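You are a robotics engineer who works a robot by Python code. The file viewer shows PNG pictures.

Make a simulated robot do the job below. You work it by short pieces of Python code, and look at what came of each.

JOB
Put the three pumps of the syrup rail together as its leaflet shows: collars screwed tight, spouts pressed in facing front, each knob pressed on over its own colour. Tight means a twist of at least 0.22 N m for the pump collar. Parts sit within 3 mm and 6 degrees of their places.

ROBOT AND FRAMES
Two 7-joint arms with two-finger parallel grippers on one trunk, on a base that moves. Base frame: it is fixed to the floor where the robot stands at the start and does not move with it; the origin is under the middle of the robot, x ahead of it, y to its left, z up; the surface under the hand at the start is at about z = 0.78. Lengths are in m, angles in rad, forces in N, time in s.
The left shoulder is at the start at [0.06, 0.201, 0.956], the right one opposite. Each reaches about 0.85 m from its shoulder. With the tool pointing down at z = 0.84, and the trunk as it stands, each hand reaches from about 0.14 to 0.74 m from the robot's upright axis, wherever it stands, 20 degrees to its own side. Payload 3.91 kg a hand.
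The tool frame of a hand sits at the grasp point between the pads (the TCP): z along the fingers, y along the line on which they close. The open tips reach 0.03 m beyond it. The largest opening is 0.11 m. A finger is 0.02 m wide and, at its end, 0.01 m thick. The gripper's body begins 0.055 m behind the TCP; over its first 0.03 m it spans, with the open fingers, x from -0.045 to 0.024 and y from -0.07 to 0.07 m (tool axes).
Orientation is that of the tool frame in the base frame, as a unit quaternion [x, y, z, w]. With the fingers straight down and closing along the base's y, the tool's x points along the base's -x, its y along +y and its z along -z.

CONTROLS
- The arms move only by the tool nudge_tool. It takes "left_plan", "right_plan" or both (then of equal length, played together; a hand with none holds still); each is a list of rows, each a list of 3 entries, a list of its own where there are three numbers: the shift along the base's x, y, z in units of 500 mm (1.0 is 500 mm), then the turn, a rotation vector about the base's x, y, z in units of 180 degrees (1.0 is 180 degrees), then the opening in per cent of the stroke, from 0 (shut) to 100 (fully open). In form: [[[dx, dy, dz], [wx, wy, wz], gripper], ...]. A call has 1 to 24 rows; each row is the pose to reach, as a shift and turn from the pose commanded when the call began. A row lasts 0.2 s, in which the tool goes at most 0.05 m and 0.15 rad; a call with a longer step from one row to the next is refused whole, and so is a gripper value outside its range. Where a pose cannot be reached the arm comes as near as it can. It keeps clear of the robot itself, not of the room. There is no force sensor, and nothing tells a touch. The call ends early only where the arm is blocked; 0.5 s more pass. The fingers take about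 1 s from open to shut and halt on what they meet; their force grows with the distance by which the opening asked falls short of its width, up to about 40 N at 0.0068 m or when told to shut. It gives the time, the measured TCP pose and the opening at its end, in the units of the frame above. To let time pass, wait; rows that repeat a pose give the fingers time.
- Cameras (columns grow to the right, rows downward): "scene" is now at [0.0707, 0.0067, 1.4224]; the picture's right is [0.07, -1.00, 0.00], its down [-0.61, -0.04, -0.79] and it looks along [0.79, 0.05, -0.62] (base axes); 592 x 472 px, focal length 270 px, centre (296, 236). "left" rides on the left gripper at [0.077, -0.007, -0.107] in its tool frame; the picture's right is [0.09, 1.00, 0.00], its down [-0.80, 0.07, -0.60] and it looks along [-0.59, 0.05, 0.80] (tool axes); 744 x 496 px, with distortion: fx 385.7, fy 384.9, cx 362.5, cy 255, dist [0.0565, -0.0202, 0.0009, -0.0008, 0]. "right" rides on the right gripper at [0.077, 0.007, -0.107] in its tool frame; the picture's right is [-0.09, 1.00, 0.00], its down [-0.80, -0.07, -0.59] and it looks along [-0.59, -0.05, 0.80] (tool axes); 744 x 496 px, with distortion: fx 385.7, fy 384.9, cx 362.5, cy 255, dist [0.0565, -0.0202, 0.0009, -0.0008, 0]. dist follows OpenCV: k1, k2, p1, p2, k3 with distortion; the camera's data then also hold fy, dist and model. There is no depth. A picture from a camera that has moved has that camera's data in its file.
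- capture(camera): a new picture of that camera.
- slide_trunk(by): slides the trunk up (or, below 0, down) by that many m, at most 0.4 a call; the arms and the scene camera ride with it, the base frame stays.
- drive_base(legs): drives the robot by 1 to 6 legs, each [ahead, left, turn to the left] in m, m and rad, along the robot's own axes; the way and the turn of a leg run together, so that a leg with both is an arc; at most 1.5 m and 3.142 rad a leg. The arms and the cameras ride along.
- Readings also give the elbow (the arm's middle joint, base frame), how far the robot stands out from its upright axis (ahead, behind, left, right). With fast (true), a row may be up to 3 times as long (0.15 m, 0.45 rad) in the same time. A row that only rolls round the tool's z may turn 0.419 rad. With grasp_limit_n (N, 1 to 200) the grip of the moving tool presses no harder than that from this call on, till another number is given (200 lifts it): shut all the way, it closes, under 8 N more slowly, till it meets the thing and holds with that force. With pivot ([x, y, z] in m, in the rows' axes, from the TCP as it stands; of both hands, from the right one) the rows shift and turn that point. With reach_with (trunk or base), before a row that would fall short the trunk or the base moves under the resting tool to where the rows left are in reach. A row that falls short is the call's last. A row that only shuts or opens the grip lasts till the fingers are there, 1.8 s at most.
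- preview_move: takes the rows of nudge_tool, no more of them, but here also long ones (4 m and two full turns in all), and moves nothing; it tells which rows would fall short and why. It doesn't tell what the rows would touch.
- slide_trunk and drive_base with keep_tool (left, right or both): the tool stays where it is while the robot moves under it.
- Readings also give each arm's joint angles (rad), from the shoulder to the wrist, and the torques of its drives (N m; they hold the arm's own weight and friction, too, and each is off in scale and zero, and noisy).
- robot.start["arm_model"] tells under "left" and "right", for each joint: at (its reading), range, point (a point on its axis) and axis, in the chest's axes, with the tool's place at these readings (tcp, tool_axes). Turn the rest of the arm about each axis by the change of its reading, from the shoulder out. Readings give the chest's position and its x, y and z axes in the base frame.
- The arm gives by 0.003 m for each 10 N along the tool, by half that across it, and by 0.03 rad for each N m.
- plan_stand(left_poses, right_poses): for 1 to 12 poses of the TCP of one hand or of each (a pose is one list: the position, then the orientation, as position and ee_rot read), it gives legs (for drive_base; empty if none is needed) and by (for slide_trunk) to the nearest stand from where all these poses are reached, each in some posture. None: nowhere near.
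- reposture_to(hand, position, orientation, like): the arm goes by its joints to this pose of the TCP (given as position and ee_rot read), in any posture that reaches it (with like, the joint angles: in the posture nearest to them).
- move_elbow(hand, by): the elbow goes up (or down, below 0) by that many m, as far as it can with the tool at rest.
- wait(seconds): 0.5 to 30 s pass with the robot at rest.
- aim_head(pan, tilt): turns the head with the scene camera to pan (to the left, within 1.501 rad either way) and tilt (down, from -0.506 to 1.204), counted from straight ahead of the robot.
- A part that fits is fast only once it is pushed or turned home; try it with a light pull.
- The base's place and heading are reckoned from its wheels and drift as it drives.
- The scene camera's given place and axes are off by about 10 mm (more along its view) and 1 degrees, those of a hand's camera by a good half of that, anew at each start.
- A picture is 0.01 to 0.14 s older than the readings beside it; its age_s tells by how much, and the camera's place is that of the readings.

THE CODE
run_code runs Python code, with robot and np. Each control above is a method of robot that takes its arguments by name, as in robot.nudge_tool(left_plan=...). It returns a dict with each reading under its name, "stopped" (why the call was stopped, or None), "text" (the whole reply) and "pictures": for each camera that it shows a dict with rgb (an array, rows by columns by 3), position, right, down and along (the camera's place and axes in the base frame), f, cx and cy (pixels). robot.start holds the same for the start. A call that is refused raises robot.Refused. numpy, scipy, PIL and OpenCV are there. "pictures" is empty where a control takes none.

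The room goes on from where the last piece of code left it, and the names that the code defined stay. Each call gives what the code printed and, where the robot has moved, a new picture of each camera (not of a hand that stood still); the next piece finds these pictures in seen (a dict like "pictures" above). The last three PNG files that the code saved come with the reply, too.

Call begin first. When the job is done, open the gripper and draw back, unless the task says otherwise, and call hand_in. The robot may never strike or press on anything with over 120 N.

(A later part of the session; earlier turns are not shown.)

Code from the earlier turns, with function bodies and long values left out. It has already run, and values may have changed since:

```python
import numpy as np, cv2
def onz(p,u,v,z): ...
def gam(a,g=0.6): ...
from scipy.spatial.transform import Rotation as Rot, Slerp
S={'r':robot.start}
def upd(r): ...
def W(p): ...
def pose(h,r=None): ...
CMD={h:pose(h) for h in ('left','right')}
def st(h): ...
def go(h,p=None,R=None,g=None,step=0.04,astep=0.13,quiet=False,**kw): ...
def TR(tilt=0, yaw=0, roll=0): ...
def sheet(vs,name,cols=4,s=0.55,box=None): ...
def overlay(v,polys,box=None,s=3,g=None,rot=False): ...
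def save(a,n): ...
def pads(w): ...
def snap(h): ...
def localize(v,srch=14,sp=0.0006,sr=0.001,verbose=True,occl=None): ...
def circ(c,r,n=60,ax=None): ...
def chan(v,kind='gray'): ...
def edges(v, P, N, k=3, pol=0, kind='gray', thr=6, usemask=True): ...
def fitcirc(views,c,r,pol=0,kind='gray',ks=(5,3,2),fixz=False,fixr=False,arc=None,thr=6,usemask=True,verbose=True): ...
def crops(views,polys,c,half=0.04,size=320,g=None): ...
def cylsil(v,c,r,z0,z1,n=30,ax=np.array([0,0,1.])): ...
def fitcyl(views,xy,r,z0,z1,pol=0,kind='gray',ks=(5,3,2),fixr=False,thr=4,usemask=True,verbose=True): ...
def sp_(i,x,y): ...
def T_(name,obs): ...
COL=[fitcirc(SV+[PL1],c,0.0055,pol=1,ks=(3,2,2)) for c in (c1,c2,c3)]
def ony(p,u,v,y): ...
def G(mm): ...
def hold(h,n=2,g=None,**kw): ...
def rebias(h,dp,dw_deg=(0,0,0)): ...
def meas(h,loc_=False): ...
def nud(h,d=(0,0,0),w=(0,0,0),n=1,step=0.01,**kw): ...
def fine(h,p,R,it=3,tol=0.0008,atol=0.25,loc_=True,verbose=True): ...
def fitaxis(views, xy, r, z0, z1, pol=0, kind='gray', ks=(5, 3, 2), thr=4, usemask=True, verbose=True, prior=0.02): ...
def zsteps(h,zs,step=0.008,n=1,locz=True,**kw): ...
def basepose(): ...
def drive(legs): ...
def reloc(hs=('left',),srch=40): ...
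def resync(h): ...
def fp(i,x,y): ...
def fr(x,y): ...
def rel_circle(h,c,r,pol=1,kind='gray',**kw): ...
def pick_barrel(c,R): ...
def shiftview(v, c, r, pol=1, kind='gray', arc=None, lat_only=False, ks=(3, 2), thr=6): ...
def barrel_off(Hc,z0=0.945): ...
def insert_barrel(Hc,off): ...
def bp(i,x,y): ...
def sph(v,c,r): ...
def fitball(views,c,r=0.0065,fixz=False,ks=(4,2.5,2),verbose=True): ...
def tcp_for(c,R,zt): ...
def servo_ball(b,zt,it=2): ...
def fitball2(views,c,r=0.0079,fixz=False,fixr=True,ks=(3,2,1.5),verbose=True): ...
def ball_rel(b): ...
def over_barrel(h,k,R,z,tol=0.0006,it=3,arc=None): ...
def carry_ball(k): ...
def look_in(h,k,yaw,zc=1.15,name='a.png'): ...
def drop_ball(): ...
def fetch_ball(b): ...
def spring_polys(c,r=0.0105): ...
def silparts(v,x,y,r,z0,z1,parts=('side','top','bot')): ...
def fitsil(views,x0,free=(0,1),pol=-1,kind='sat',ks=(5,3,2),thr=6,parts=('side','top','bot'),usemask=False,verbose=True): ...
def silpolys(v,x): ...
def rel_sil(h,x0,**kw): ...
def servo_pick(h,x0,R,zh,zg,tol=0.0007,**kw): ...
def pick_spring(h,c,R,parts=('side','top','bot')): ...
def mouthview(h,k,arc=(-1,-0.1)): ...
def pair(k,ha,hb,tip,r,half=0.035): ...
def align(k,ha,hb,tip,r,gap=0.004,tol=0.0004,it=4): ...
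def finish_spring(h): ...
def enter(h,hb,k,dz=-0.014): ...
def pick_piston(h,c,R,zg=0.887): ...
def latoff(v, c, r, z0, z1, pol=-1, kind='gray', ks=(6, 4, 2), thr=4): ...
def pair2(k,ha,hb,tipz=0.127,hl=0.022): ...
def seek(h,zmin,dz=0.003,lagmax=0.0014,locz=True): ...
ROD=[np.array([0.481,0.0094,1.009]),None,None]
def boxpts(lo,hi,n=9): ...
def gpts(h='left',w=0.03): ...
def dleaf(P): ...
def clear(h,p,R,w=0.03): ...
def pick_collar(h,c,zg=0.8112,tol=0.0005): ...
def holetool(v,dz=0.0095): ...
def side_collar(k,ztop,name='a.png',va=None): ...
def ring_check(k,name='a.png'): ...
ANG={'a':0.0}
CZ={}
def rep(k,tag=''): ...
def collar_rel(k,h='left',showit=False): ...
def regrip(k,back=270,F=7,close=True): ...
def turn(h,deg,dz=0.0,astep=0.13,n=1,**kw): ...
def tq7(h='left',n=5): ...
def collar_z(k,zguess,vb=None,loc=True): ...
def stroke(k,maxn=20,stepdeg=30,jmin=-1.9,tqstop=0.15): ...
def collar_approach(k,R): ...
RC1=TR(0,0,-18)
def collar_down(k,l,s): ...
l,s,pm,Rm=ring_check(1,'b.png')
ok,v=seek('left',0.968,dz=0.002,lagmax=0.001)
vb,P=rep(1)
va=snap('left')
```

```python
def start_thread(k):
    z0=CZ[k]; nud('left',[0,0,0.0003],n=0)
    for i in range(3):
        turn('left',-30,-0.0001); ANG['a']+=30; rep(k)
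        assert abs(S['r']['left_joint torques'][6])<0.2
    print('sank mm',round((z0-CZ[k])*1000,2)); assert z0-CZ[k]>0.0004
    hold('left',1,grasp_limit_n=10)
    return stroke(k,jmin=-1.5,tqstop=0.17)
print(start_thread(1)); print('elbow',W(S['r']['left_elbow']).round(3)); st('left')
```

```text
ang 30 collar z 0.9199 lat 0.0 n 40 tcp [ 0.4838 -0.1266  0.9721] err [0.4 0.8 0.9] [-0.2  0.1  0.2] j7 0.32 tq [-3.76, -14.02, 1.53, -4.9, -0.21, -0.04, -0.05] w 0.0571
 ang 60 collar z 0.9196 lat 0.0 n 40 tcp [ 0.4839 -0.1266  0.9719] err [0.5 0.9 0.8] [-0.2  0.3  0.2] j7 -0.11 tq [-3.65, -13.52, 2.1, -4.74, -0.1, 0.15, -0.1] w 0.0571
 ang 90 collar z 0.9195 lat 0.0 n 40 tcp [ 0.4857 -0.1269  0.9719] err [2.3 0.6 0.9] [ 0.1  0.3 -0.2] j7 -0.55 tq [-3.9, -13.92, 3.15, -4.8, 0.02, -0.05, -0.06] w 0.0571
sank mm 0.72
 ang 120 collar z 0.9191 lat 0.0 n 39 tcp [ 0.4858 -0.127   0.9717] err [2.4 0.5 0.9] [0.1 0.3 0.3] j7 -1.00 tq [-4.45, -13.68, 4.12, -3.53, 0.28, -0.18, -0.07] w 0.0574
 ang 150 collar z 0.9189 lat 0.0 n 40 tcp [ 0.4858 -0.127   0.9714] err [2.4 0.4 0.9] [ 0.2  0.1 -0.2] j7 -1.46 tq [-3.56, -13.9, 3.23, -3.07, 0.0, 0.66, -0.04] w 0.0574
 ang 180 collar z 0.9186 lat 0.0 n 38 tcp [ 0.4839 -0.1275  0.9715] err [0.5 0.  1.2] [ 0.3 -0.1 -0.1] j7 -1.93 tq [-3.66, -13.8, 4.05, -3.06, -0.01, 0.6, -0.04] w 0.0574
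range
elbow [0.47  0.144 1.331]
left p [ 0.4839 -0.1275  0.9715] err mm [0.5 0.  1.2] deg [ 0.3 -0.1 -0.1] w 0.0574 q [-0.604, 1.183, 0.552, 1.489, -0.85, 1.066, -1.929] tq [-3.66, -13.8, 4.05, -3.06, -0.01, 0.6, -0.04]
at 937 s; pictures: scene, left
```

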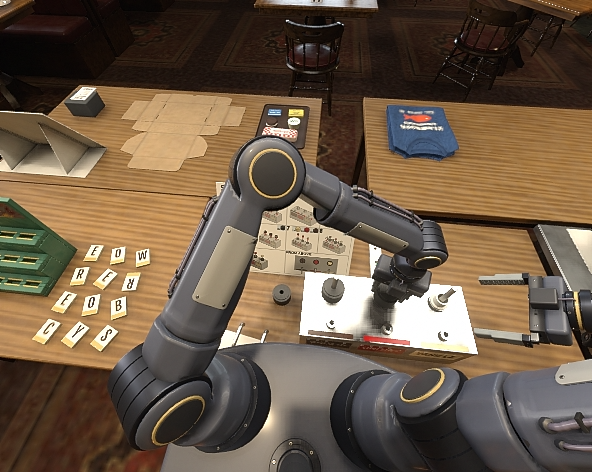

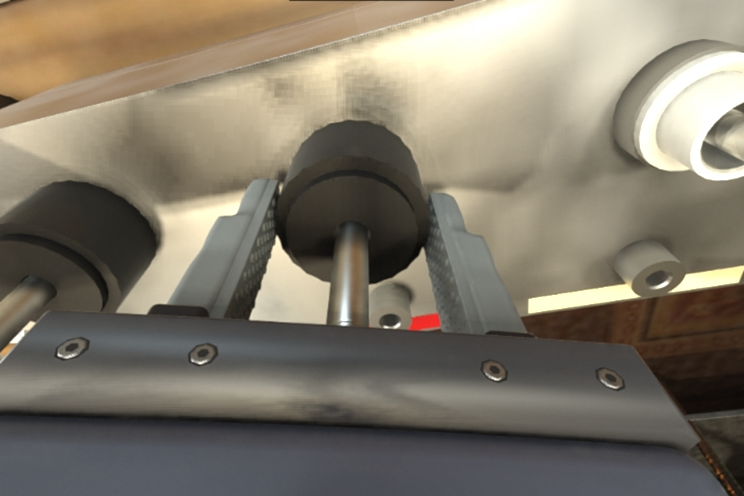

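```python
def run_down(k,backs,F=8):
    for b in backs:
        regrip(k,back=b,F=F)
        n=int(b//30)
        r=stroke(k,maxn=n,jmin=-1.95,tqstop=0.17)
        if r=='count' and b-30*n>1:
            turn('left',-(b-30*n),-0.003*(b-30*n)/360); ANG['a']+=b-30*n; rep(k)
        print(r,'elbow',W(S['r']['left_elbow']).round(3))
        if r in ('torque','width'): break
    return r
run_down(1,[247.5,225,225])
va=snap('left'); z,lat,n,vb,P=collar_z(1,CZ[1])
sheet(crops([va],[],[*ROD[1][:2],0.96],0.045,750,0.5)+[np.ascontiguousarray(i[::-1,::-1]) for i in crops([vb],[P],[*ROD[1][:2],0.94],0.05,750,0.6)],'a.png',cols=2,s=1)
```

```text
collar rel mm [-0.6 -1.5 -0.1]
   collar rel mm [ 0.5 -0.2 -0.6]
regrip ang 180 collar z 0.9189 lat 0.0 n 35 tcp [ 0.4829 -0.1269  0.9708] err [-0.1  1.7  0.6] [ 0.1 -0.2 -0.1] j7 1.68 tq [-3.1, -15.24, -0.63, -4.87, 0.02, 0.33, 0.0] w 0.0535
 ang 210 collar z 0.9185 lat 0.0 n 36 tcp [ 0.4828 -0.1267  0.9706] err [-0.2  1.8  0.7] [ 0.1 -0.3  0.1] j7 1.26 tq [-2.87, -14.49, 0.31, -4.97, -0.05, -0.09, -0.09] w 0.0535
 ang 240 collar z 0.9182 lat 0.0 n 37 tcp [ 0.4827 -0.1275  0.9693] err [-0.3  1.1 -0.4] [-0.1 -0.2  0.2] j7 0.85 tq [-3.06, -14.45, 1.14, -4.73, 0.02, -0.11, -0.06] w 0.0535
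 ang 270 collar z 0.9179 lat 0.0 n 37 tcp [ 0.4828 -0.1274  0.969 ] err [-0.2  1.1 -0.4] [ 0.2 -0.1 -0.1] j7 0.42 tq [-4.0, -14.12, 2.57, -5.94, 0.25, -0.59, -0.1] w 0.0535
 ang 300 collar z 0.9176 lat 0.0 n 37 tcp [ 0.484  -0.128   0.9699] err [1.  0.5 0.7] [ 0.2 -0.   0. ] j7 0.00 tq [-4.09, -13.99, 2.43, -5.26, 0.04, -0.24, -0.03] w 0.0532
 ang 330 collar z 0.9174 lat 0.0 n 37 tcp [ 0.4841 -0.1281  0.9695] err [1.1 0.4 0.6] [ 0.2 -0.1 -0. ] j7 -0.44 tq [-4.56, -13.68, 3.77, -5.7, 0.22, -0.66, -0.06] w 0.0532
 ang 360 collar z 0.9171 lat 0.0 n 37 tcp [ 0.4838 -0.1266  0.9695] err [0.8 1.9 0.8] [ 0.4 -0.1  0. ] j7 -0.88 tq [-4.67, -13.82, 4.63, -4.7, 0.28, -0.76, -0.02] w 0.0532
 ang 390 collar z 0.9167 lat 0.0 n 38 tcp [ 0.4834 -0.1268  0.9676] err [ 0.3  1.7 -0.8] [ 0.4 -0.1  0.1] j7 -1.34 tq [-5.32, -14.71, 5.53, -4.51, 0.24, -0.74, -0.12] w 0.0532
 ang 420 collar z 0.9165 lat 0.0 n 39 tcp [ 0.4833 -0.1264  0.9674] err [ 0.3  2.1 -0.8] [0.2 0.  0.2] j7 -1.80 tq [-4.95, -15.48, 4.68, -4.42, 0.12, -0.34, 0.01] w 0.0533
 ang 428 collar z 0.9166 lat 0.0 n 39 tcp [ 0.4833 -0.1264  0.9674] err [ 0.3  2.1 -0.7] [0.3 0.  0. ] j7 -1.93 tq [-4.89, -15.13, 5.89, -5.33, -0.11, -0.74, -0.04] w 0.0533
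count elbow [0.473 0.145 1.326]
   collar rel mm [-0.2  1.  -0.4]
   collar rel mm [ 0.  -0.1  1. ]
regrip ang 428 collar z 0.9166 lat 0.0 n 39 tcp [ 0.4833 -0.1286  0.9687] err [ 0.4 -0.7  0.9] [-0.4 -0.1 -0.1] j7 1.36 tq [-2.36, -14.01, -0.55, -3.86, -0.16, 0.56, -0.03] w 0.0531
 ang 458 collar z 0.9163 lat 0.0 n 40 tcp [ 0.4832 -0.1281  0.9684] err [ 0.3 -0.2  0.9] [-0.4 -0.1 -0.1] j7 0.94 tq [-2.94, -14.08, 0.98, -4.42, -0.02, -0.01, -0.05] w 0.0531
 ang 488 collar z 0.9161 lat 0.0 n 40 tcp [ 0.4842 -0.1266  0.9688] err [1.3 1.3 1.5] [-0.1  0.   0. ] j7 0.53 tq [-3.22, -14.14, 1.68, -5.11, 0.0, -0.01, -0.03] w 0.0531
 ang 518 collar z 0.9158 lat 0.0 n 40 tcp [ 0.4846 -0.1264  0.9685] err [1.7 1.4 1.5] [0.1 0.1 0. ] j7 0.10 tq [-4.73, -13.59, 3.83, -5.58, 0.37, -0.48, -0.05] w 0.0531
 ang 548 collar z 0.9156 lat 0.0 n 40 tcp [ 0.4836 -0.1252  0.9667] err [ 0.7  2.6 -0.1] [ 0.1  0.1 -0.1] j7 -0.33 tq [-4.49, -13.87, 3.76, -4.61, 0.31, -0.47, -0.05] w 0.0532
 ang 578 collar z 0.9154 lat 0.0 n 40 tcp [ 0.484  -0.1255  0.9665] err [ 1.1  2.4 -0. ] [ 0.1 -0.1 -0.1] j7 -0.77 tq [-4.92, -14.6, 4.64, -4.4, 0.28, -0.01, -0.08] w 0.0531
 ang 608 collar z 0.9151 lat 0.0 n 40 tcp [ 0.4843 -0.1276  0.9678] err [1.4 0.2 1.5] [ 0.2 -0.3 -0.2] j7 -1.22 tq [-5.8, -14.3, 6.0, -3.42, 0.73, 0.15, -0.02] w 0.0532
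 ang 638 collar z 0.9148 lat 0.0 n 40 tcp [ 0.4844 -0.1281  0.9676] err [ 1.5 -0.3  1.6] [ 0.1 -0.1 -0.1] j7 -1.69 tq [-5.7, -14.1, 6.05, -3.41, 0.82, -0.05, -0.08] w 0.0532
 ang 652 collar z 0.9149 lat 0.0 n 40 tcp [ 0.4843 -0.1282  0.9675] err [ 1.4 -0.3  1.6] [ 0.  -0.1 -0.2] j7 -1.93 tq [-4.83, -14.56, 5.38, -2.95, 0.53, 0.56, -0.05] w 0.0531
count elbow [0.472 0.144 1.328]
   collar rel mm [ 0.6  0.1 -0.4]
regrip ang 652 collar z 0.9149 lat 0.0 n 40 tcp [ 0.4833 -0.128   0.9662] err [ 0.4 -0.2  0.3] [ 0.  -0.2 -0.2] j7 1.36 tq [-3.07, -14.98, -0.57, -4.5, -0.13, 0.54, -0.02] w 0.0534
 ang 682 collar z 0.9147 lat 0.0 n 40 tcp [ 0.4816 -0.1283  0.9676] err [-1.3 -0.4  1.9] [ 0.3 -0.2 -0.3] j7 0.94 tq [-3.37, -15.02, 0.63, -5.37, -0.09, 0.04, -0.08] w 0.0534
 ang 712 collar z 0.9144 lat 0.0 n 40 tcp [ 0.4818 -0.1276  0.9673] err [-1.1  0.2  1.9] [0.  0.  0.2] j7 0.53 tq [-2.84, -15.91, 0.58, -6.47, -0.47, -0.29, -0.11] w 0.0534
 ang 742 collar z 0.9141 lat 0.0 n 40 tcp [ 0.4839 -0.1263  0.9656] err [1.  1.6 0.4] [0.1 0.1 0.2] j7 0.11 tq [-3.66, -15.67, 2.54, -6.63, -0.06, -0.62, -0.09] w 0.0534
 ang 772 collar z 0.9139 lat 0.0 n 40 tcp [ 0.4842 -0.125   0.965 ] err [1.3 2.8 0.1] [-0.1 -0.   0.1] j7 -0.33 tq [-4.92, -14.94, 3.7, -5.81, 0.07, -0.47, -0.09] w 0.0534
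 ang 802 collar z 0.9137 lat 0.0 n 40 tcp [ 0.4848 -0.1252  0.9648] err [1.9 2.6 0.1] [0.1 0.  0.2] j7 -0.77 tq [-5.03, -15.3, 4.95, -5.16, 0.27, -0.14, -0.06] w 0.0533
 ang 832 collar z 0.9134 lat 0.0 n 40 tcp [ 0.485  -0.1265  0.9646] err [2.1 1.3 0.2] [ 0.4 -0.2  0. ] j7 -1.22 tq [-5.6, -14.8, 6.07, -3.95, 0.63, -0.14, -0.05] w 0.0533
 ang 862 collar z 0.9131 lat 0.0 n 40 tcp [ 0.4853 -0.127   0.9648] err [2.4 0.8 0.6] [0.1 0.  0.1] j7 -1.69 tq [-5.65, -14.84, 6.35, -4.05, 0.66, -0.32, -0.09] w 0.0533
 ang 878 collar z 0.9129 lat 0.0 n 40 tcp [ 0.4851 -0.1272  0.9647] err [2.2 0.6 0.7] [ 0.  -0.3 -0.2] j7 -1.92 tq [-5.19, -14.55, 6.22, -2.89, 1.05, 0.23, -0.04] w 0.0533
count elbow [0.474 0.145 1.326]
at 996 s; pictures: scene, left, b.png, a.png
```

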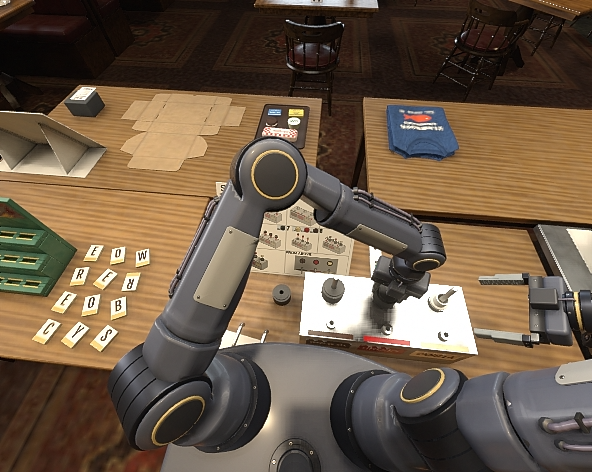

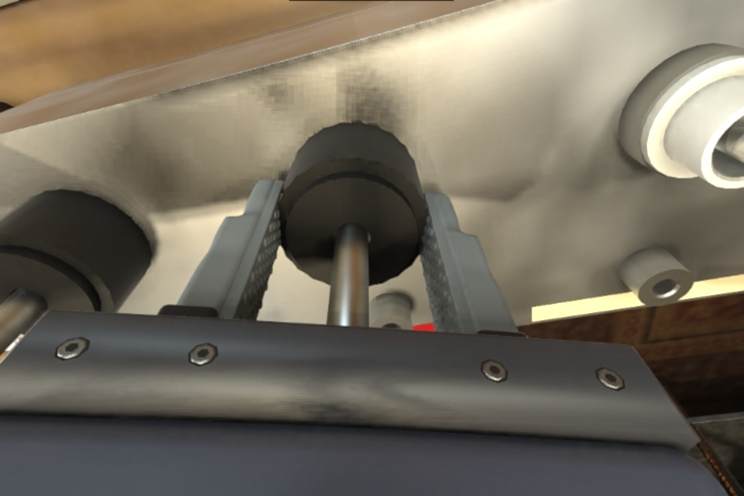

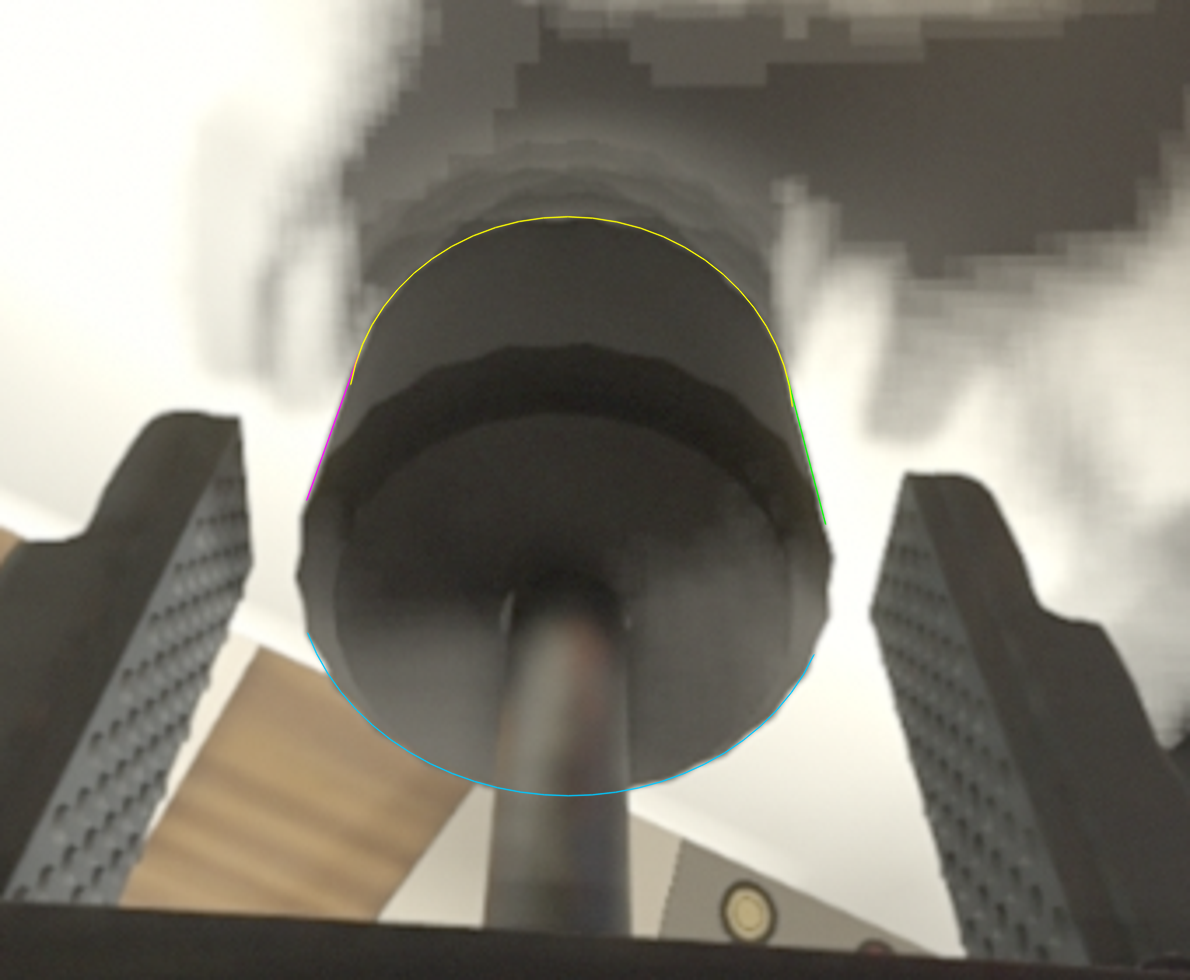

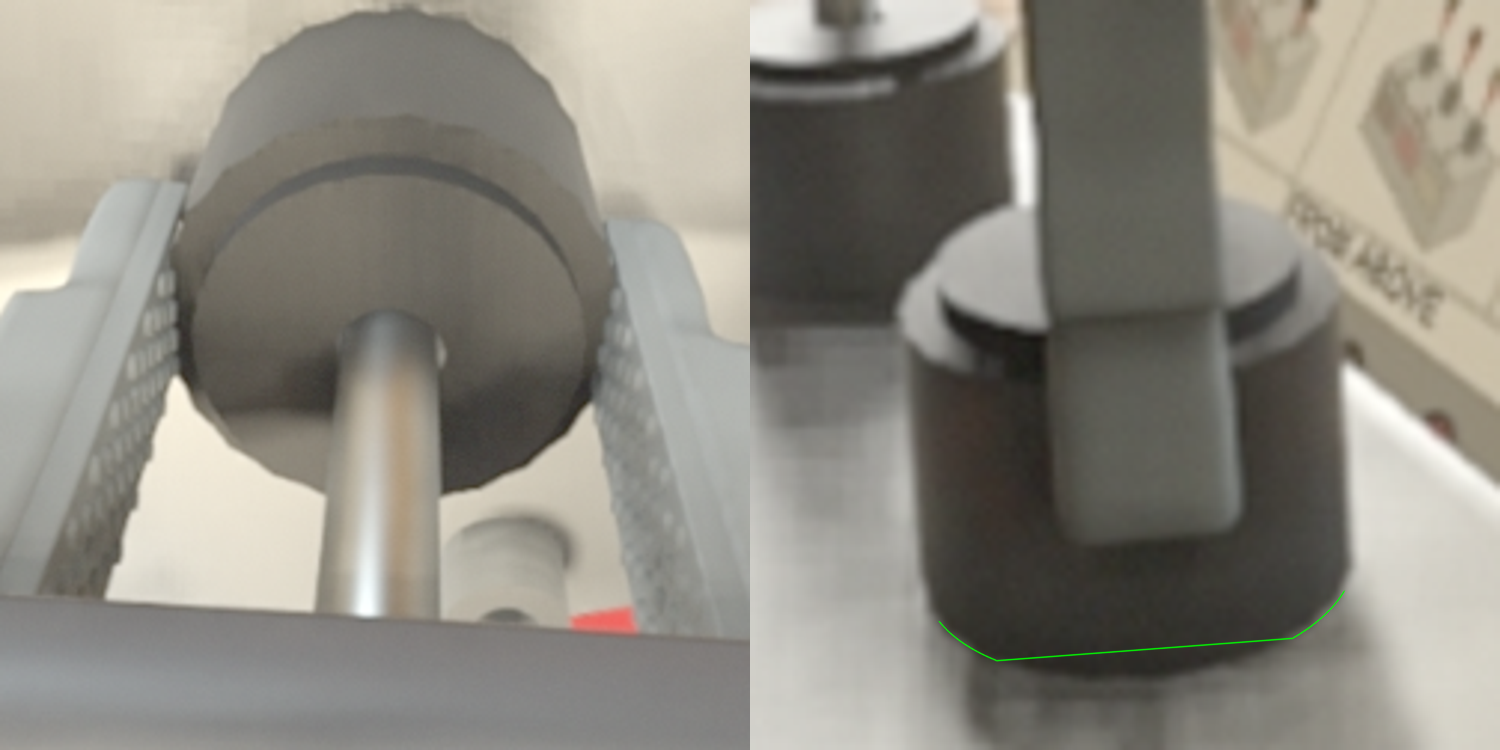

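```python
def tighten(k,target=0.445):
    VS=[snap('left')]
    for i in range(22):
        t=abs(S['r']['left_joint torques'][6]); stp=3.0 if t<0.3 else 1.5
        if t>target or S['r']['left_joint angles'][6]<-2.6: break
        turn('left',-stp,0,astep=0.012,n=1); ANG['a']+=stp; rep(k)
    print('rest',tq7(n=3)); VS.append(snap('left'))
    sheet([gam(v['rgb'],0.5) for v in VS],'a.png',cols=2,s=3.5,box=(250,100,460,300))
regrip(1,back=270,F=10)
r=stroke(1,maxn=4,stepdeg=30,tqstop=0.17); print(r)
if r=='count': r=stroke(1,maxn=20,stepdeg=7,tqstop=0.17); print(r)
if r=='torque': tighten(1)
```

```text
collar rel mm [ 0.8 -0.4 -0.4]
   collar rel mm [-0.1 -0.2 -0.2]
regrip ang 878 collar z 0.9130 lat 0.0 n 40 tcp [ 0.4845 -0.1289  0.9656] err [ 1.1 -0.8  1.8] [-0.  -0.  -0.2] j7 1.98 tq [-3.23, -15.53, -1.41, -5.67, 0.05, -0.04, 0.03] w 0.0531
 ang 908 collar z 0.9128 lat 0.0 n 40 tcp [ 0.4842 -0.1288  0.9653] err [ 0.8 -0.7  1.8] [ 0.2 -0.1  0. ] j7 1.57 tq [-2.64, -15.9, -0.44, -5.82, -0.1, -0.13, -0.11] w 0.0531
 ang 938 collar z 0.9126 lat 0.0 n 40 tcp [ 0.4841 -0.1287  0.9651] err [ 0.6 -0.6  1.8] [-0.  -0.  -0.1] j7 1.15 tq [-3.15, -14.67, 0.24, -5.02, 0.04, -0.21, -0.07] w 0.0531
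 ang 968 collar z 0.9123 lat 0.0 n 40 tcp [ 0.483  -0.1276  0.9636] err [-0.4  0.5  0.6] [-0.1 -0.2  0.2] j7 0.74 tq [-3.9, -15.42, 1.37, -5.15, 0.05, 0.05, -0.03] w 0.0531
 ang 998 collar z 0.9121 lat 0.0 n 40 tcp [ 0.4831 -0.1273  0.9634] err [-0.3  0.8  0.6] [-0.1 -0.2 -0.1] j7 0.32 tq [-3.59, -15.59, 2.16, -5.09, 0.02, -0.15, -0.07] w 0.0531
count
 ang 1004 collar z 0.9119 lat 0.0 n 40 tcp [ 0.4832 -0.1273  0.9633] err [-0.2  0.8  0.6] [-0.1 -0.2 -0.2] j7 0.22 tq [-3.69, -14.46, 2.11, -4.82, 0.04, -0.2, -0.02] w 0.0531
 ang 1012 collar z 0.9120 lat 0.0 n 40 tcp [ 0.4832 -0.1273  0.9632] err [-0.2  0.8  0.5] [-0.1 -0.2 -0.2] j7 0.12 tq [-3.93, -13.85, 2.48, -5.73, 0.05, -0.45, -0.05] w 0.0531
 ang 1018 collar z 0.9120 lat 0.0 n 40 tcp [ 0.4833 -0.1273  0.9632] err [-0.1  0.8  0.6] [-0.1 -0.  -0.2] j7 0.02 tq [-3.89, -14.03, 2.8, -5.82, 0.06, -0.55, -0.08] w 0.0531
 ang 1026 collar z 0.9119 lat 0.0 n 40 tcp [ 0.4833 -0.1273  0.9631] err [-0.1  0.8  0.6] [-0.1 -0.1  0.1] j7 -0.08 tq [-4.06, -14.03, 2.99, -5.98, 0.06, -0.64, -0.05] w 0.0531
 ang 1032 collar z 0.9118 lat 0.0 n 40 tcp [ 0.484  -0.1266  0.9646] err [0.6 1.5 2.1] [ 0.1 -0.2  0.1] j7 -0.18 tq [-3.93, -14.14, 3.01, -5.9, -0.01, -0.75, -0.07] w 0.0531
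 ang 1040 collar z 0.9117 lat 0.0 n 40 tcp [ 0.484  -0.1267  0.9646] err [0.6 1.4 2.2] [ 0.2 -0.1 -0.2] j7 -0.28 tq [-4.44, -14.19, 3.4, -5.91, 0.03, -0.73, -0.06] w 0.0531
 ang 1046 collar z 0.9117 lat 0.0 n 40 tcp [ 0.4841 -0.1266  0.9645] err [0.7 1.5 2.1] [ 0.2 -0.1  0. ] j7 -0.38 tq [-4.13, -14.29, 3.79, -5.88, 0.0, -0.66, -0.04] w 0.0531
 ang 1054 collar z 0.9117 lat 0.0 n 40 tcp [ 0.4841 -0.1266  0.9645] err [0.7 1.5 2.2] [ 0.2 -0.1  0.3] j7 -0.48 tq [-4.12, -14.31, 2.99, -4.85, 0.0, -0.24, -0.03] w 0.0531
 ang 1060 collar z 0.9115 lat 0.0 n 40 tcp [ 0.4843 -0.1268  0.9643] err [0.9 1.3 2. ] [0.3 0.1 0.3] j7 -0.59 tq [-4.87, -13.97, 3.55, -5.57, -0.12, -0.61, -0.02] w 0.0532
 ang 1068 collar z 0.9115 lat 0.0 n 40 tcp [ 0.4843 -0.1268  0.9642] err [0.9 1.3 2. ] [ 0.3 -0.1  0.1] j7 -0.70 tq [-4.6, -14.18, 3.79, -5.23, -0.09, -0.69, -0.09] w 0.0532
 ang 1074 collar z 0.9114 lat 0.0 n 40 tcp [ 0.4843 -0.1269  0.9641] err [0.9 1.2 2. ] [ 0.3  0.1 -0. ] j7 -0.80 tq [-4.47, -15.23, 4.33, -5.67, -0.02, -0.85, -0.02] w 0.0532
 ang 1082 collar z 0.9114 lat 0.0 n 40 tcp [ 0.4843 -0.1269  0.9641] err [0.9 1.2 2. ] [0.2 0.1 0.5] j7 -0.90 tq [-4.84, -14.91, 4.33, -5.76, -0.06, -0.71, -0.2] w 0.0531
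torque
 ang 1084 collar z 0.9114 lat 0.0 n 37 tcp [ 0.483  -0.1277  0.9632] err [-0.5  0.4  1.1] [0.3 0.1 0.5] j7 -0.94 tq [-4.64, -15.11, 4.54, -5.44, -0.06, -0.9, -0.22] w 0.0531
 ang 1088 collar z 0.9113 lat 0.0 n 40 tcp [ 0.4829 -0.1278  0.9632] err [-0.6  0.3  1.1] [0.2 0.  0.4] j7 -0.99 tq [-5.71, -15.19, 5.15, -4.18, 0.21, -0.25, -0.29] w 0.0532
 ang 1090 collar z 0.9113 lat 0.0 n 40 tcp [ 0.4829 -0.1278  0.9632] err [-0.6  0.3  1.1] [ 0.2 -0.1  0.7] j7 -1.03 tq [-4.58, -14.32, 3.93, -4.7, -0.02, -0.19, -0.36] w 0.0532
 ang 1092 collar z 0.9113 lat 0.0 n 40 tcp [ 0.4828 -0.1277  0.963 ] err [-0.6  0.4  0.9] [ 0.  -0.2  0.7] j7 -1.05 tq [-5.21, -13.81, 4.42, -3.45, 0.24, -0.23, -0.36] w 0.0532
 ang 1094 collar z 0.9114 lat 0.0 n 40 tcp [ 0.4829 -0.1278  0.963 ] err [-0.6  0.3  0.9] [-0.  -0.1  0.8] j7 -1.07 tq [-4.22, -13.65, 3.87, -4.08, -0.22, -0.01, -0.42] w 0.0532
 ang 1095 collar z 0.9114 lat 0.0 n 40 tcp [ 0.4829 -0.1278  0.963 ] err [-0.6  0.3  0.9] [-0.  -0.1  1. ] j7 -1.09 tq [-4.8, -13.35, 4.62, -3.38, 0.1, 0.0, -0.51] w 0.0532
rest [-0.42 -0.35 -0.31]
at 1025 s; pictures: scene, left, b.png, a.png
```

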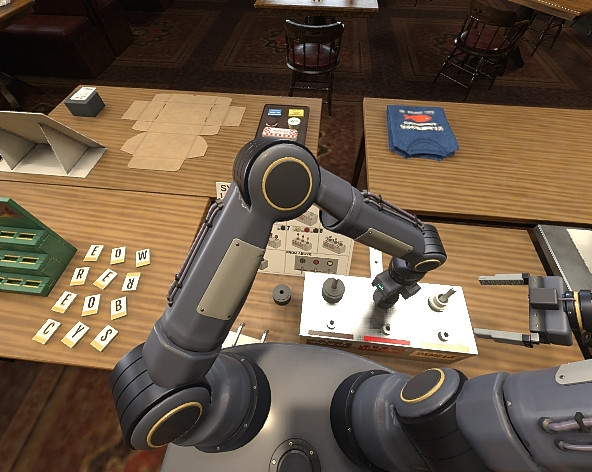

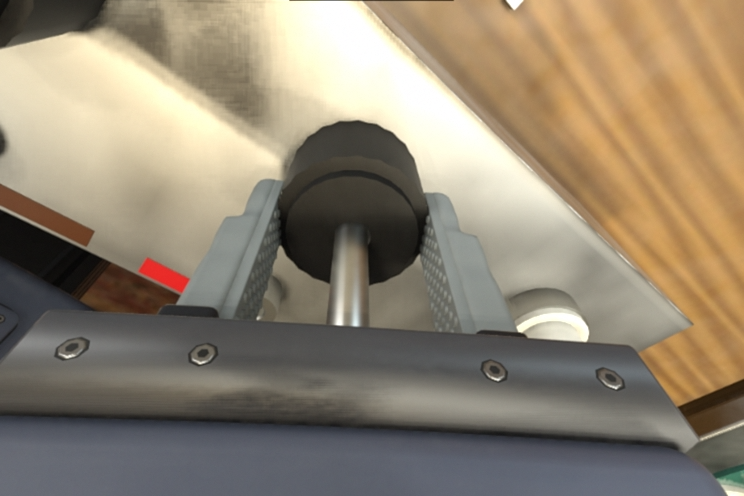

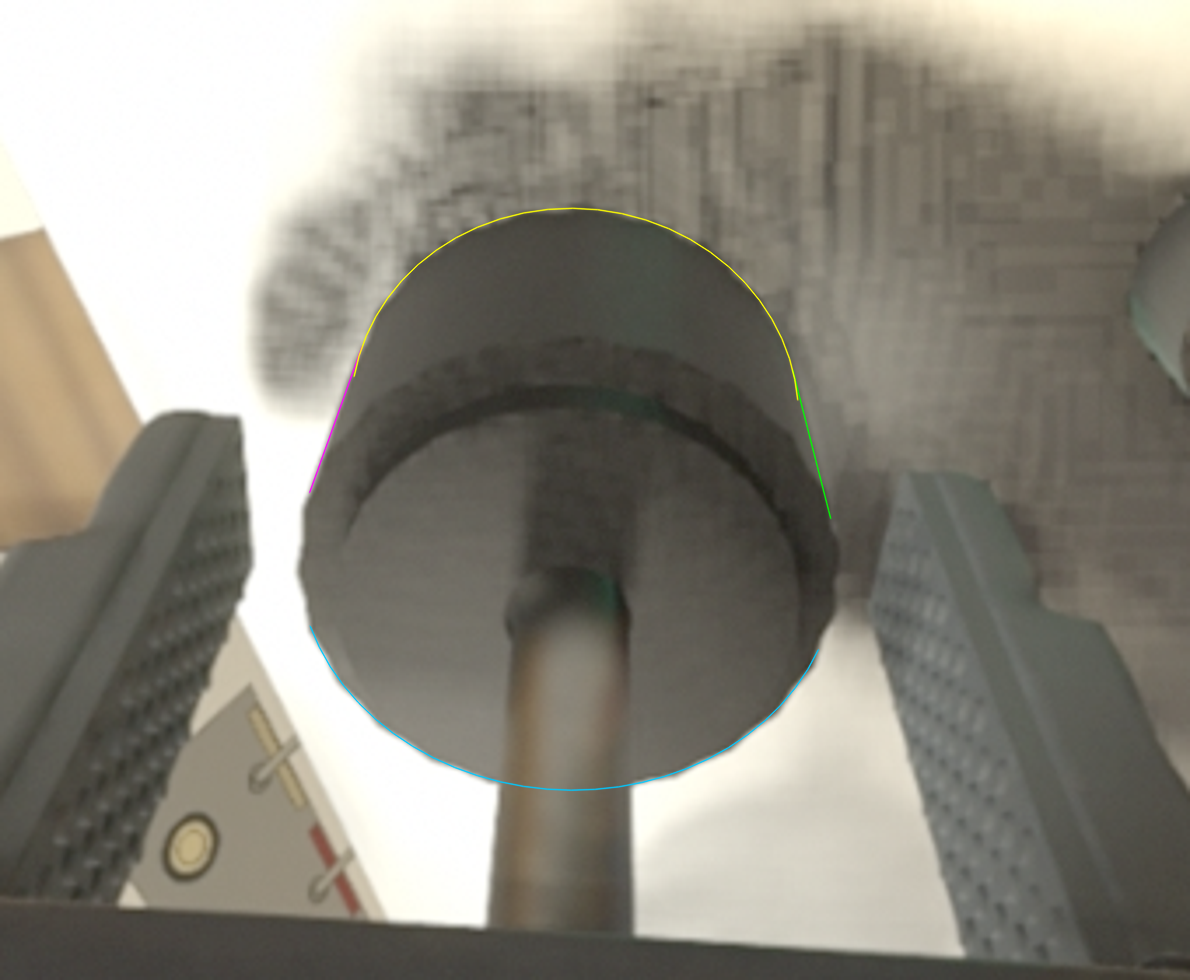

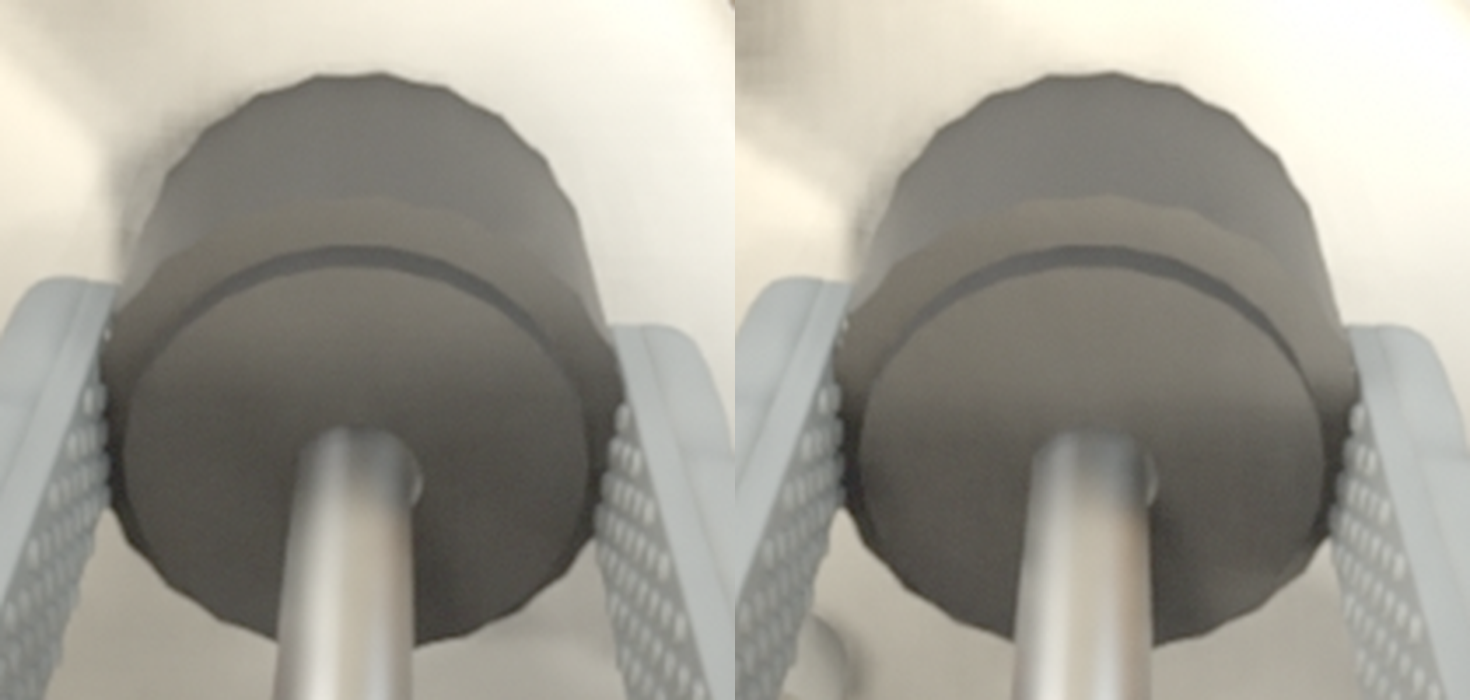

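```python
hold('left',3,g=G(76)); nud('left',[0,0,0.135],step=0.02,n=0)
go('left',[0.50,0.10,1.11],TR(0,0,-90),g=G(80))
go('right',[0.43,-0.32,1.10],TR(47,72),quiet=True); go('right',[0.43,-0.435,1.10],TR(47,72),quiet=True); go('right',[0.43,-0.435,1.068],TR(47,72))
print('elbow',W(S['r']['left_elbow']).round(3))
if W(S['r']['left_elbow'])[2]<1.42: upd(robot.move_elbow(hand='left',by=0.08)); print('elbow',W(S['r']['left_elbow']).round(3))
resync('left')
go('left',[COL[2][0],COL[2][1],1.05],TR(0,0,-90),quiet=True)
go('left',[COL[2][0],COL[2][1],0.87],TR(0,0,-90),step=0.02); hold('left',1); print('elbow',W(S['r']['left_elbow']).round(3))
d,v,x=rel_circle('left',[COL[2][0],COL[2][1],0.8018],0.0065,pol=1,ks=(6,4,2))
save(overlay(v,[np.array([[0.37,0.086,0.9115],[0.54,0.087,0.9115]]),circ(x[:3],0.0065)],None,2,0.7),'a.png')
```

```text
left p [0.4992 0.1003 1.1127] err mm [-0.8  0.3  2.7] deg [-0.1  0.1 -0. ] w 0.0804 q [-0.45, 0.398, 0.244, 1.923, -0.407, 1.098, -0.656] tq [-3.71, -7.84, 2.21, -6.11, -0.14, 0.05, 0.07]
right p [ 0.4282 -0.4348  1.0691] err mm [-1.8  0.2  1.1] deg [ 0.   0.1 -0.2] w 0.1102 q [0.934, 0.414, -0.344, 1.504, 0.487, 1.614, -2.637] tq [-3.36, -12.47, 0.24, -3.7, 0.24, 0.81, 0.03]
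elbow [0.327 0.323 1.459]
resync left [-0.6  1.3  1.3]
left p [0.5125 0.1539 0.869 ] err mm [-0.5  1.  -1. ] deg [-0.1  0.3 -0. ] w 0.0804 q [-0.377, 0.934, -0.117, 2.087, -0.812, 0.328, -0.48] tq [-4.59, -11.72, 1.36, -1.61, -0.11, -0.12, 0.01]
elbow [0.468 0.242 1.368]
c [0.514  0.1505 0.8018] dia mm 13.01 [(72, 0.09)]
  rel mm [  0.8  -1.2 -67.1]
at 1036 s; pictures: scene, right, left, a.png
```

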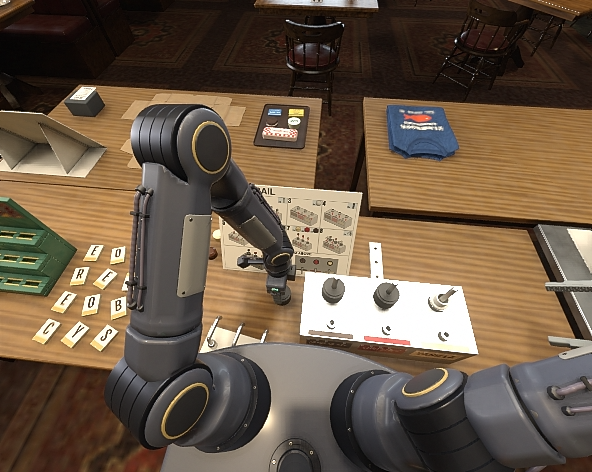

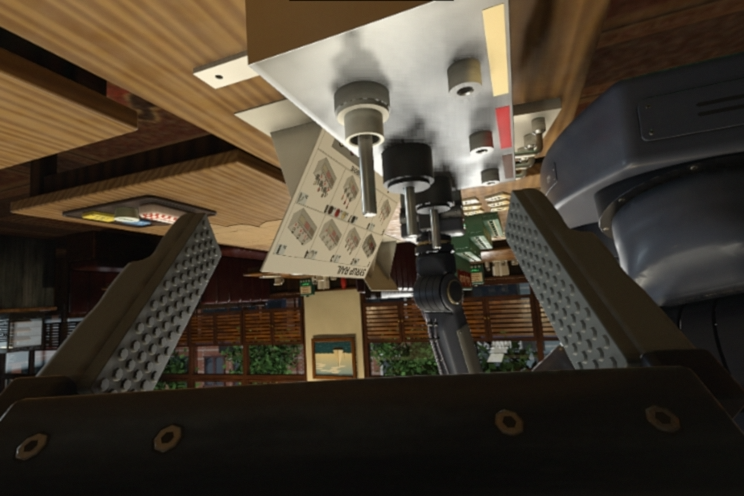

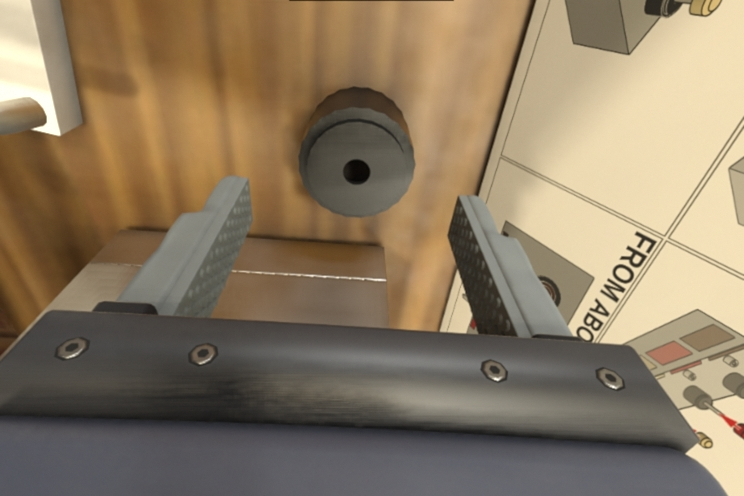

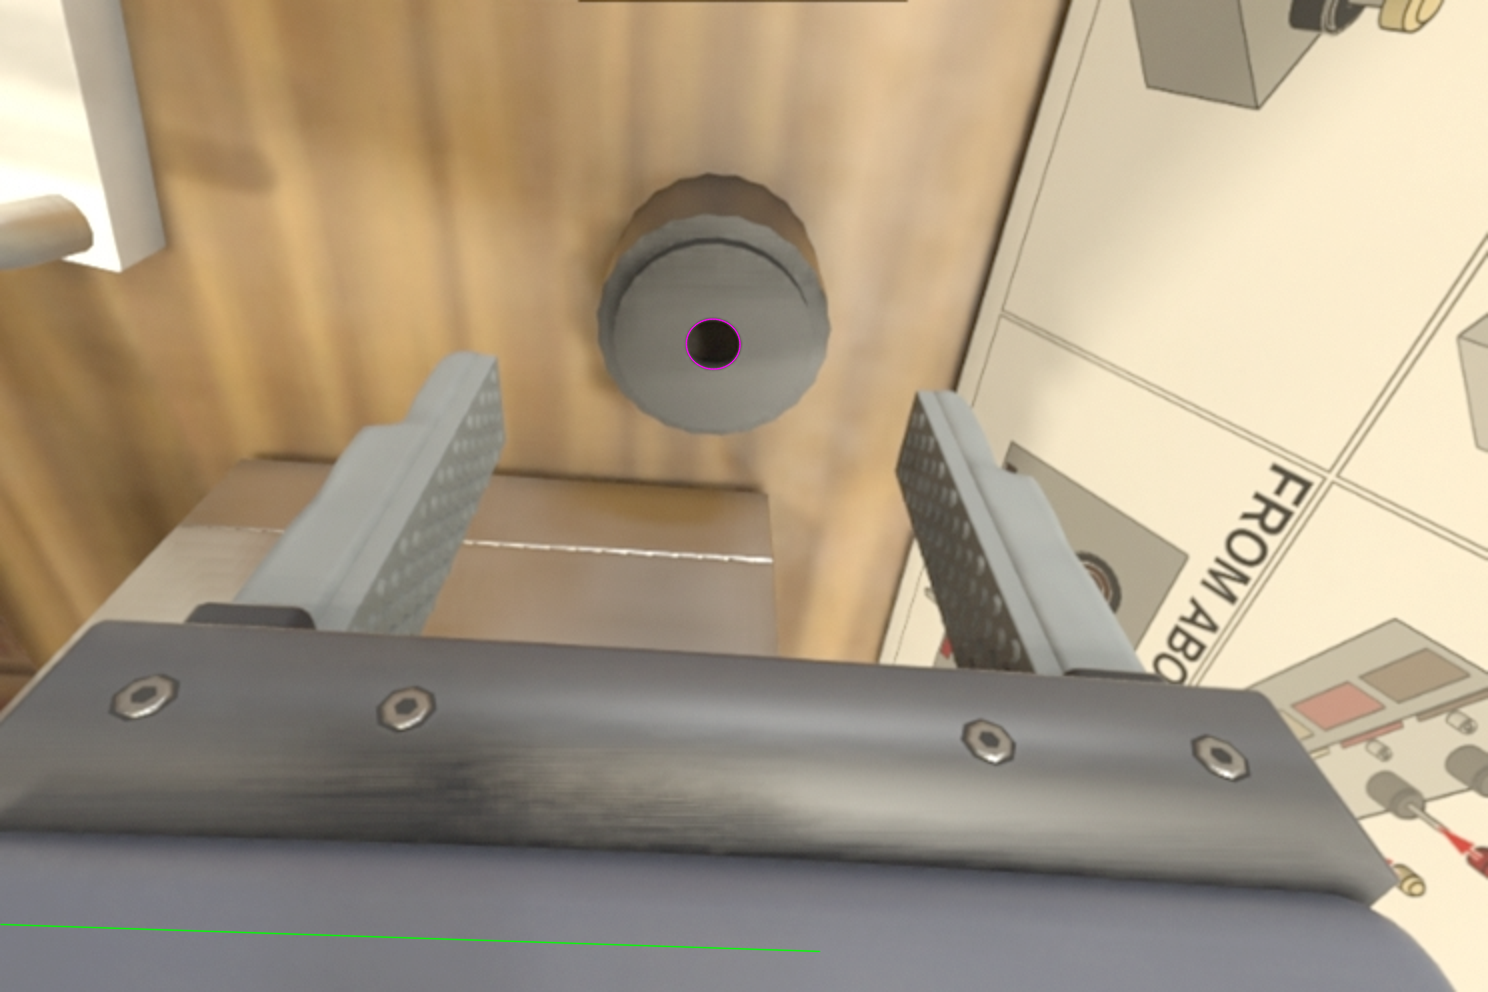

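```python
a=onz(v,125,231,0.761); b=onz(v,384,247,0.761); print(a.round(4),b.round(4))
assert max(a[1],b[1])<0.093
v,x=pick_collar('left',x)
hold('left',1,g=G(64)); hold('left',3,g=0,grasp_limit_n=20); st('left'); va=snap('left'); zg=(va['tp'][2]+pose('left')[0][2])/2; print(zg)
nud('left',[0,0,0.03],step=0.008); st('left'); vb=snap('left')
sheet([gam(va['rgb'],0.6),gam(vb['rgb'],0.6)],'a.png',cols=2,s=2.6,box=(210,80,510,340))
holetool(va,zg-0.8018); holetool(vb,zg-0.8018)
```

```text
[0.3676 0.0753 0.761 ] [0.5383 0.0784 0.761 ]
c [0.514  0.1505 0.8018] dia mm 13.02 [(72, 0.09)]
  rel mm [  0.8  -1.2 -67.1]
c [0.5131 0.1519 0.8018] dia mm 13.08 [(70, 0.09)]
  rel mm [-0.   1.4 -9.9]
c [0.5124 0.1518 0.8018] dia mm 13.05 [(63, 0.06)]
  rel mm [-0.6  0.2 -9.4]
c [0.5124 0.1517 0.8018] dia mm 13.05 [(67, 0.1)]
  rel mm [-0.6  0.2 -9.4]
c [0.5124 0.1517 0.8018] dia mm 13.05 [(64, 0.06)]
  rel mm [-0.6  0.2 -9.4]
left p [0.5146 0.1523 0.8115] err mm [ 1.7 -0.8 -0.2] deg [-0.   0.2 -0. ] w 0.0804 q [-0.419, 1.129, -0.223, 2.021, -0.855, 0.169, -0.412] tq [-4.85, -12.82, 0.89, -1.52, -0.02, -0.05, -0.03]
left p [0.5141 0.1533 0.812 ] err mm [1.2 0.2 0.3] deg [ 0.   0.3 -0. ] w 0.0573 q [-0.421, 1.129, -0.227, 2.023, -0.855, 0.169, -0.41] tq [-4.92, -12.59, 1.02, -1.16, -0.05, -0.06, -0.01]
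0.8125278261603506
left p [0.5147 0.1546 0.8419] err mm [1.8 1.5 0.2] deg [ 0.   0.3 -0. ] w 0.0573 q [-0.394, 1.025, -0.171, 2.058, -0.838, 0.255, -0.447] tq [-4.31, -12.47, 1.59, -1.92, 0.05, 0.04, -0.08]
hole in tool mm [-1.67  0.08 10.72] dia 13.27
hole in tool mm [-1.72  0.1  10.73] dia 13.21
at 1044 s; pictures: scene, left, a.png
```

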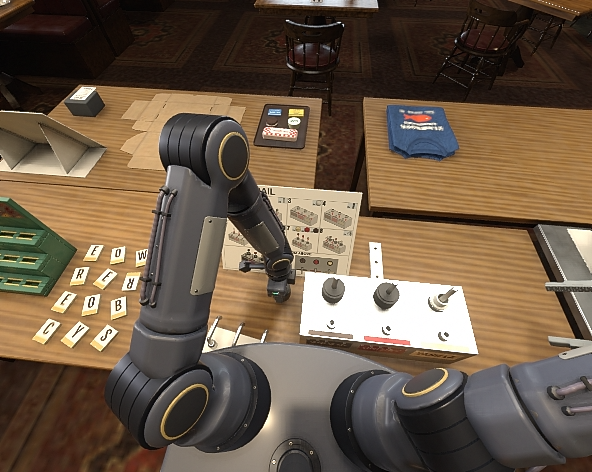

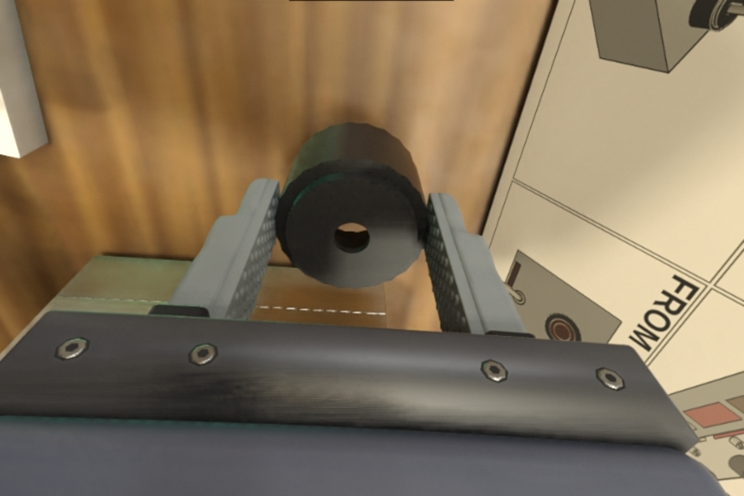

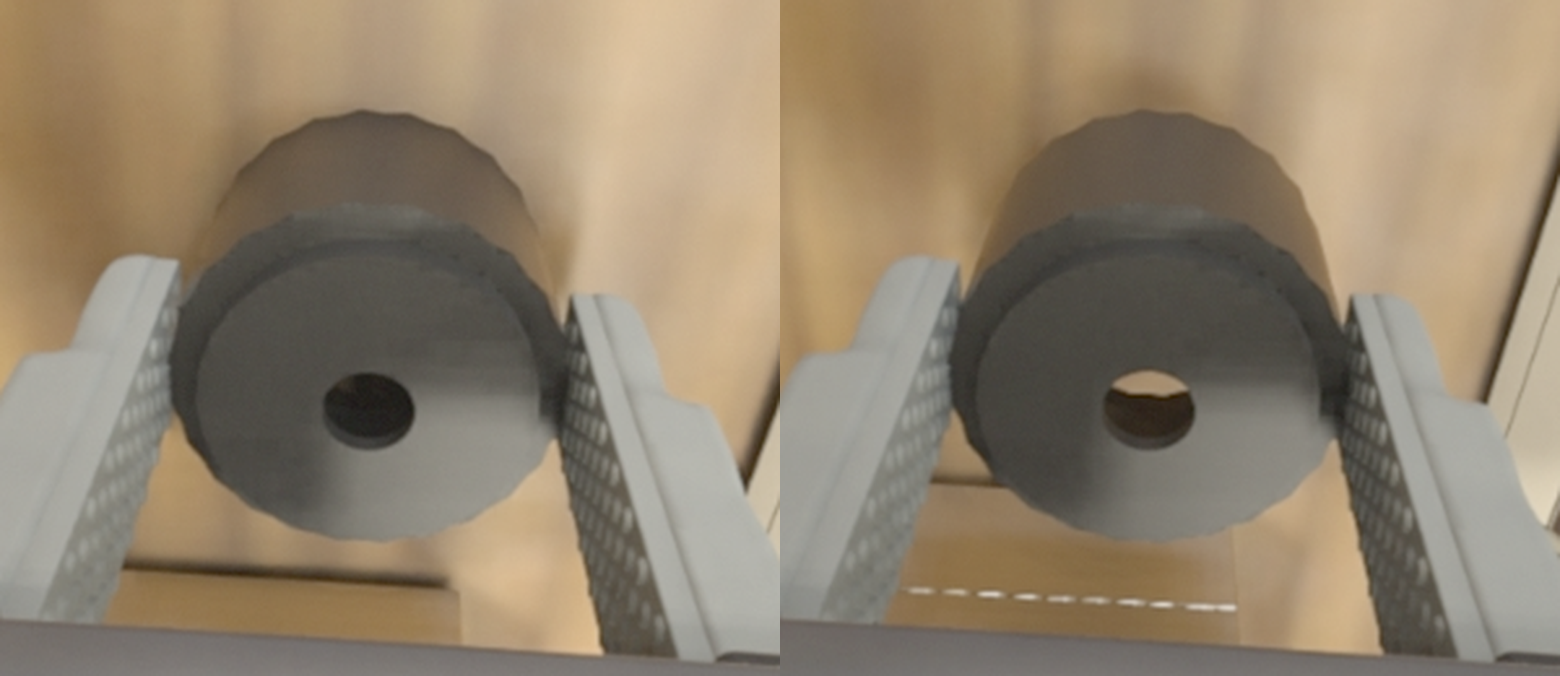

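```python
rebias('left',[0.001,0.0005,0.0])
RC2=TR(0,0,-20)
go('left',[CMD['left'][0][0],CMD['left'][0][1],1.10],None,step=0.025,quiet=True)
go('left',[0.50,-0.05,1.10],TR(0,0,-40),step=0.025,quiet=True)
l,s=collar_approach(2,RC2)
```

```text
left p [ 0.485  -0.2634  1.0655] err mm [ 0.2 -2.8 -0.5] deg [ 0.1 -0.1  0.1] w 0.0573 q [-1.091, 1.326, 0.065, 0.733, -0.218, 1.405, 0.829] tq [-3.23, -19.03, 0.97, -7.04, -0.01, -0.14, 0.0]
tcp [ 0.4861 -0.2632  1.0654] rot err [-0.1   0.04 -0.03] n None
side: collar-rod lateral -3.44 mm along [-0.94  0.34] dia 57.8 9.7 [30, 30] [30, 30] rod vs model 1.29
off [ 2.6  -2.94]
tcp [ 0.4823 -0.2589  1.0262] vs rod [-2.5  1.8 17.2] [-0.15  0.08  0.01] None
side: collar-rod lateral 2.26 mm along [-0.94  0.34] dia 56.4 11.2 [30, 30] [30, 30] rod vs model 0.41
at 1056 s; pictures: scene, left, a.png
```

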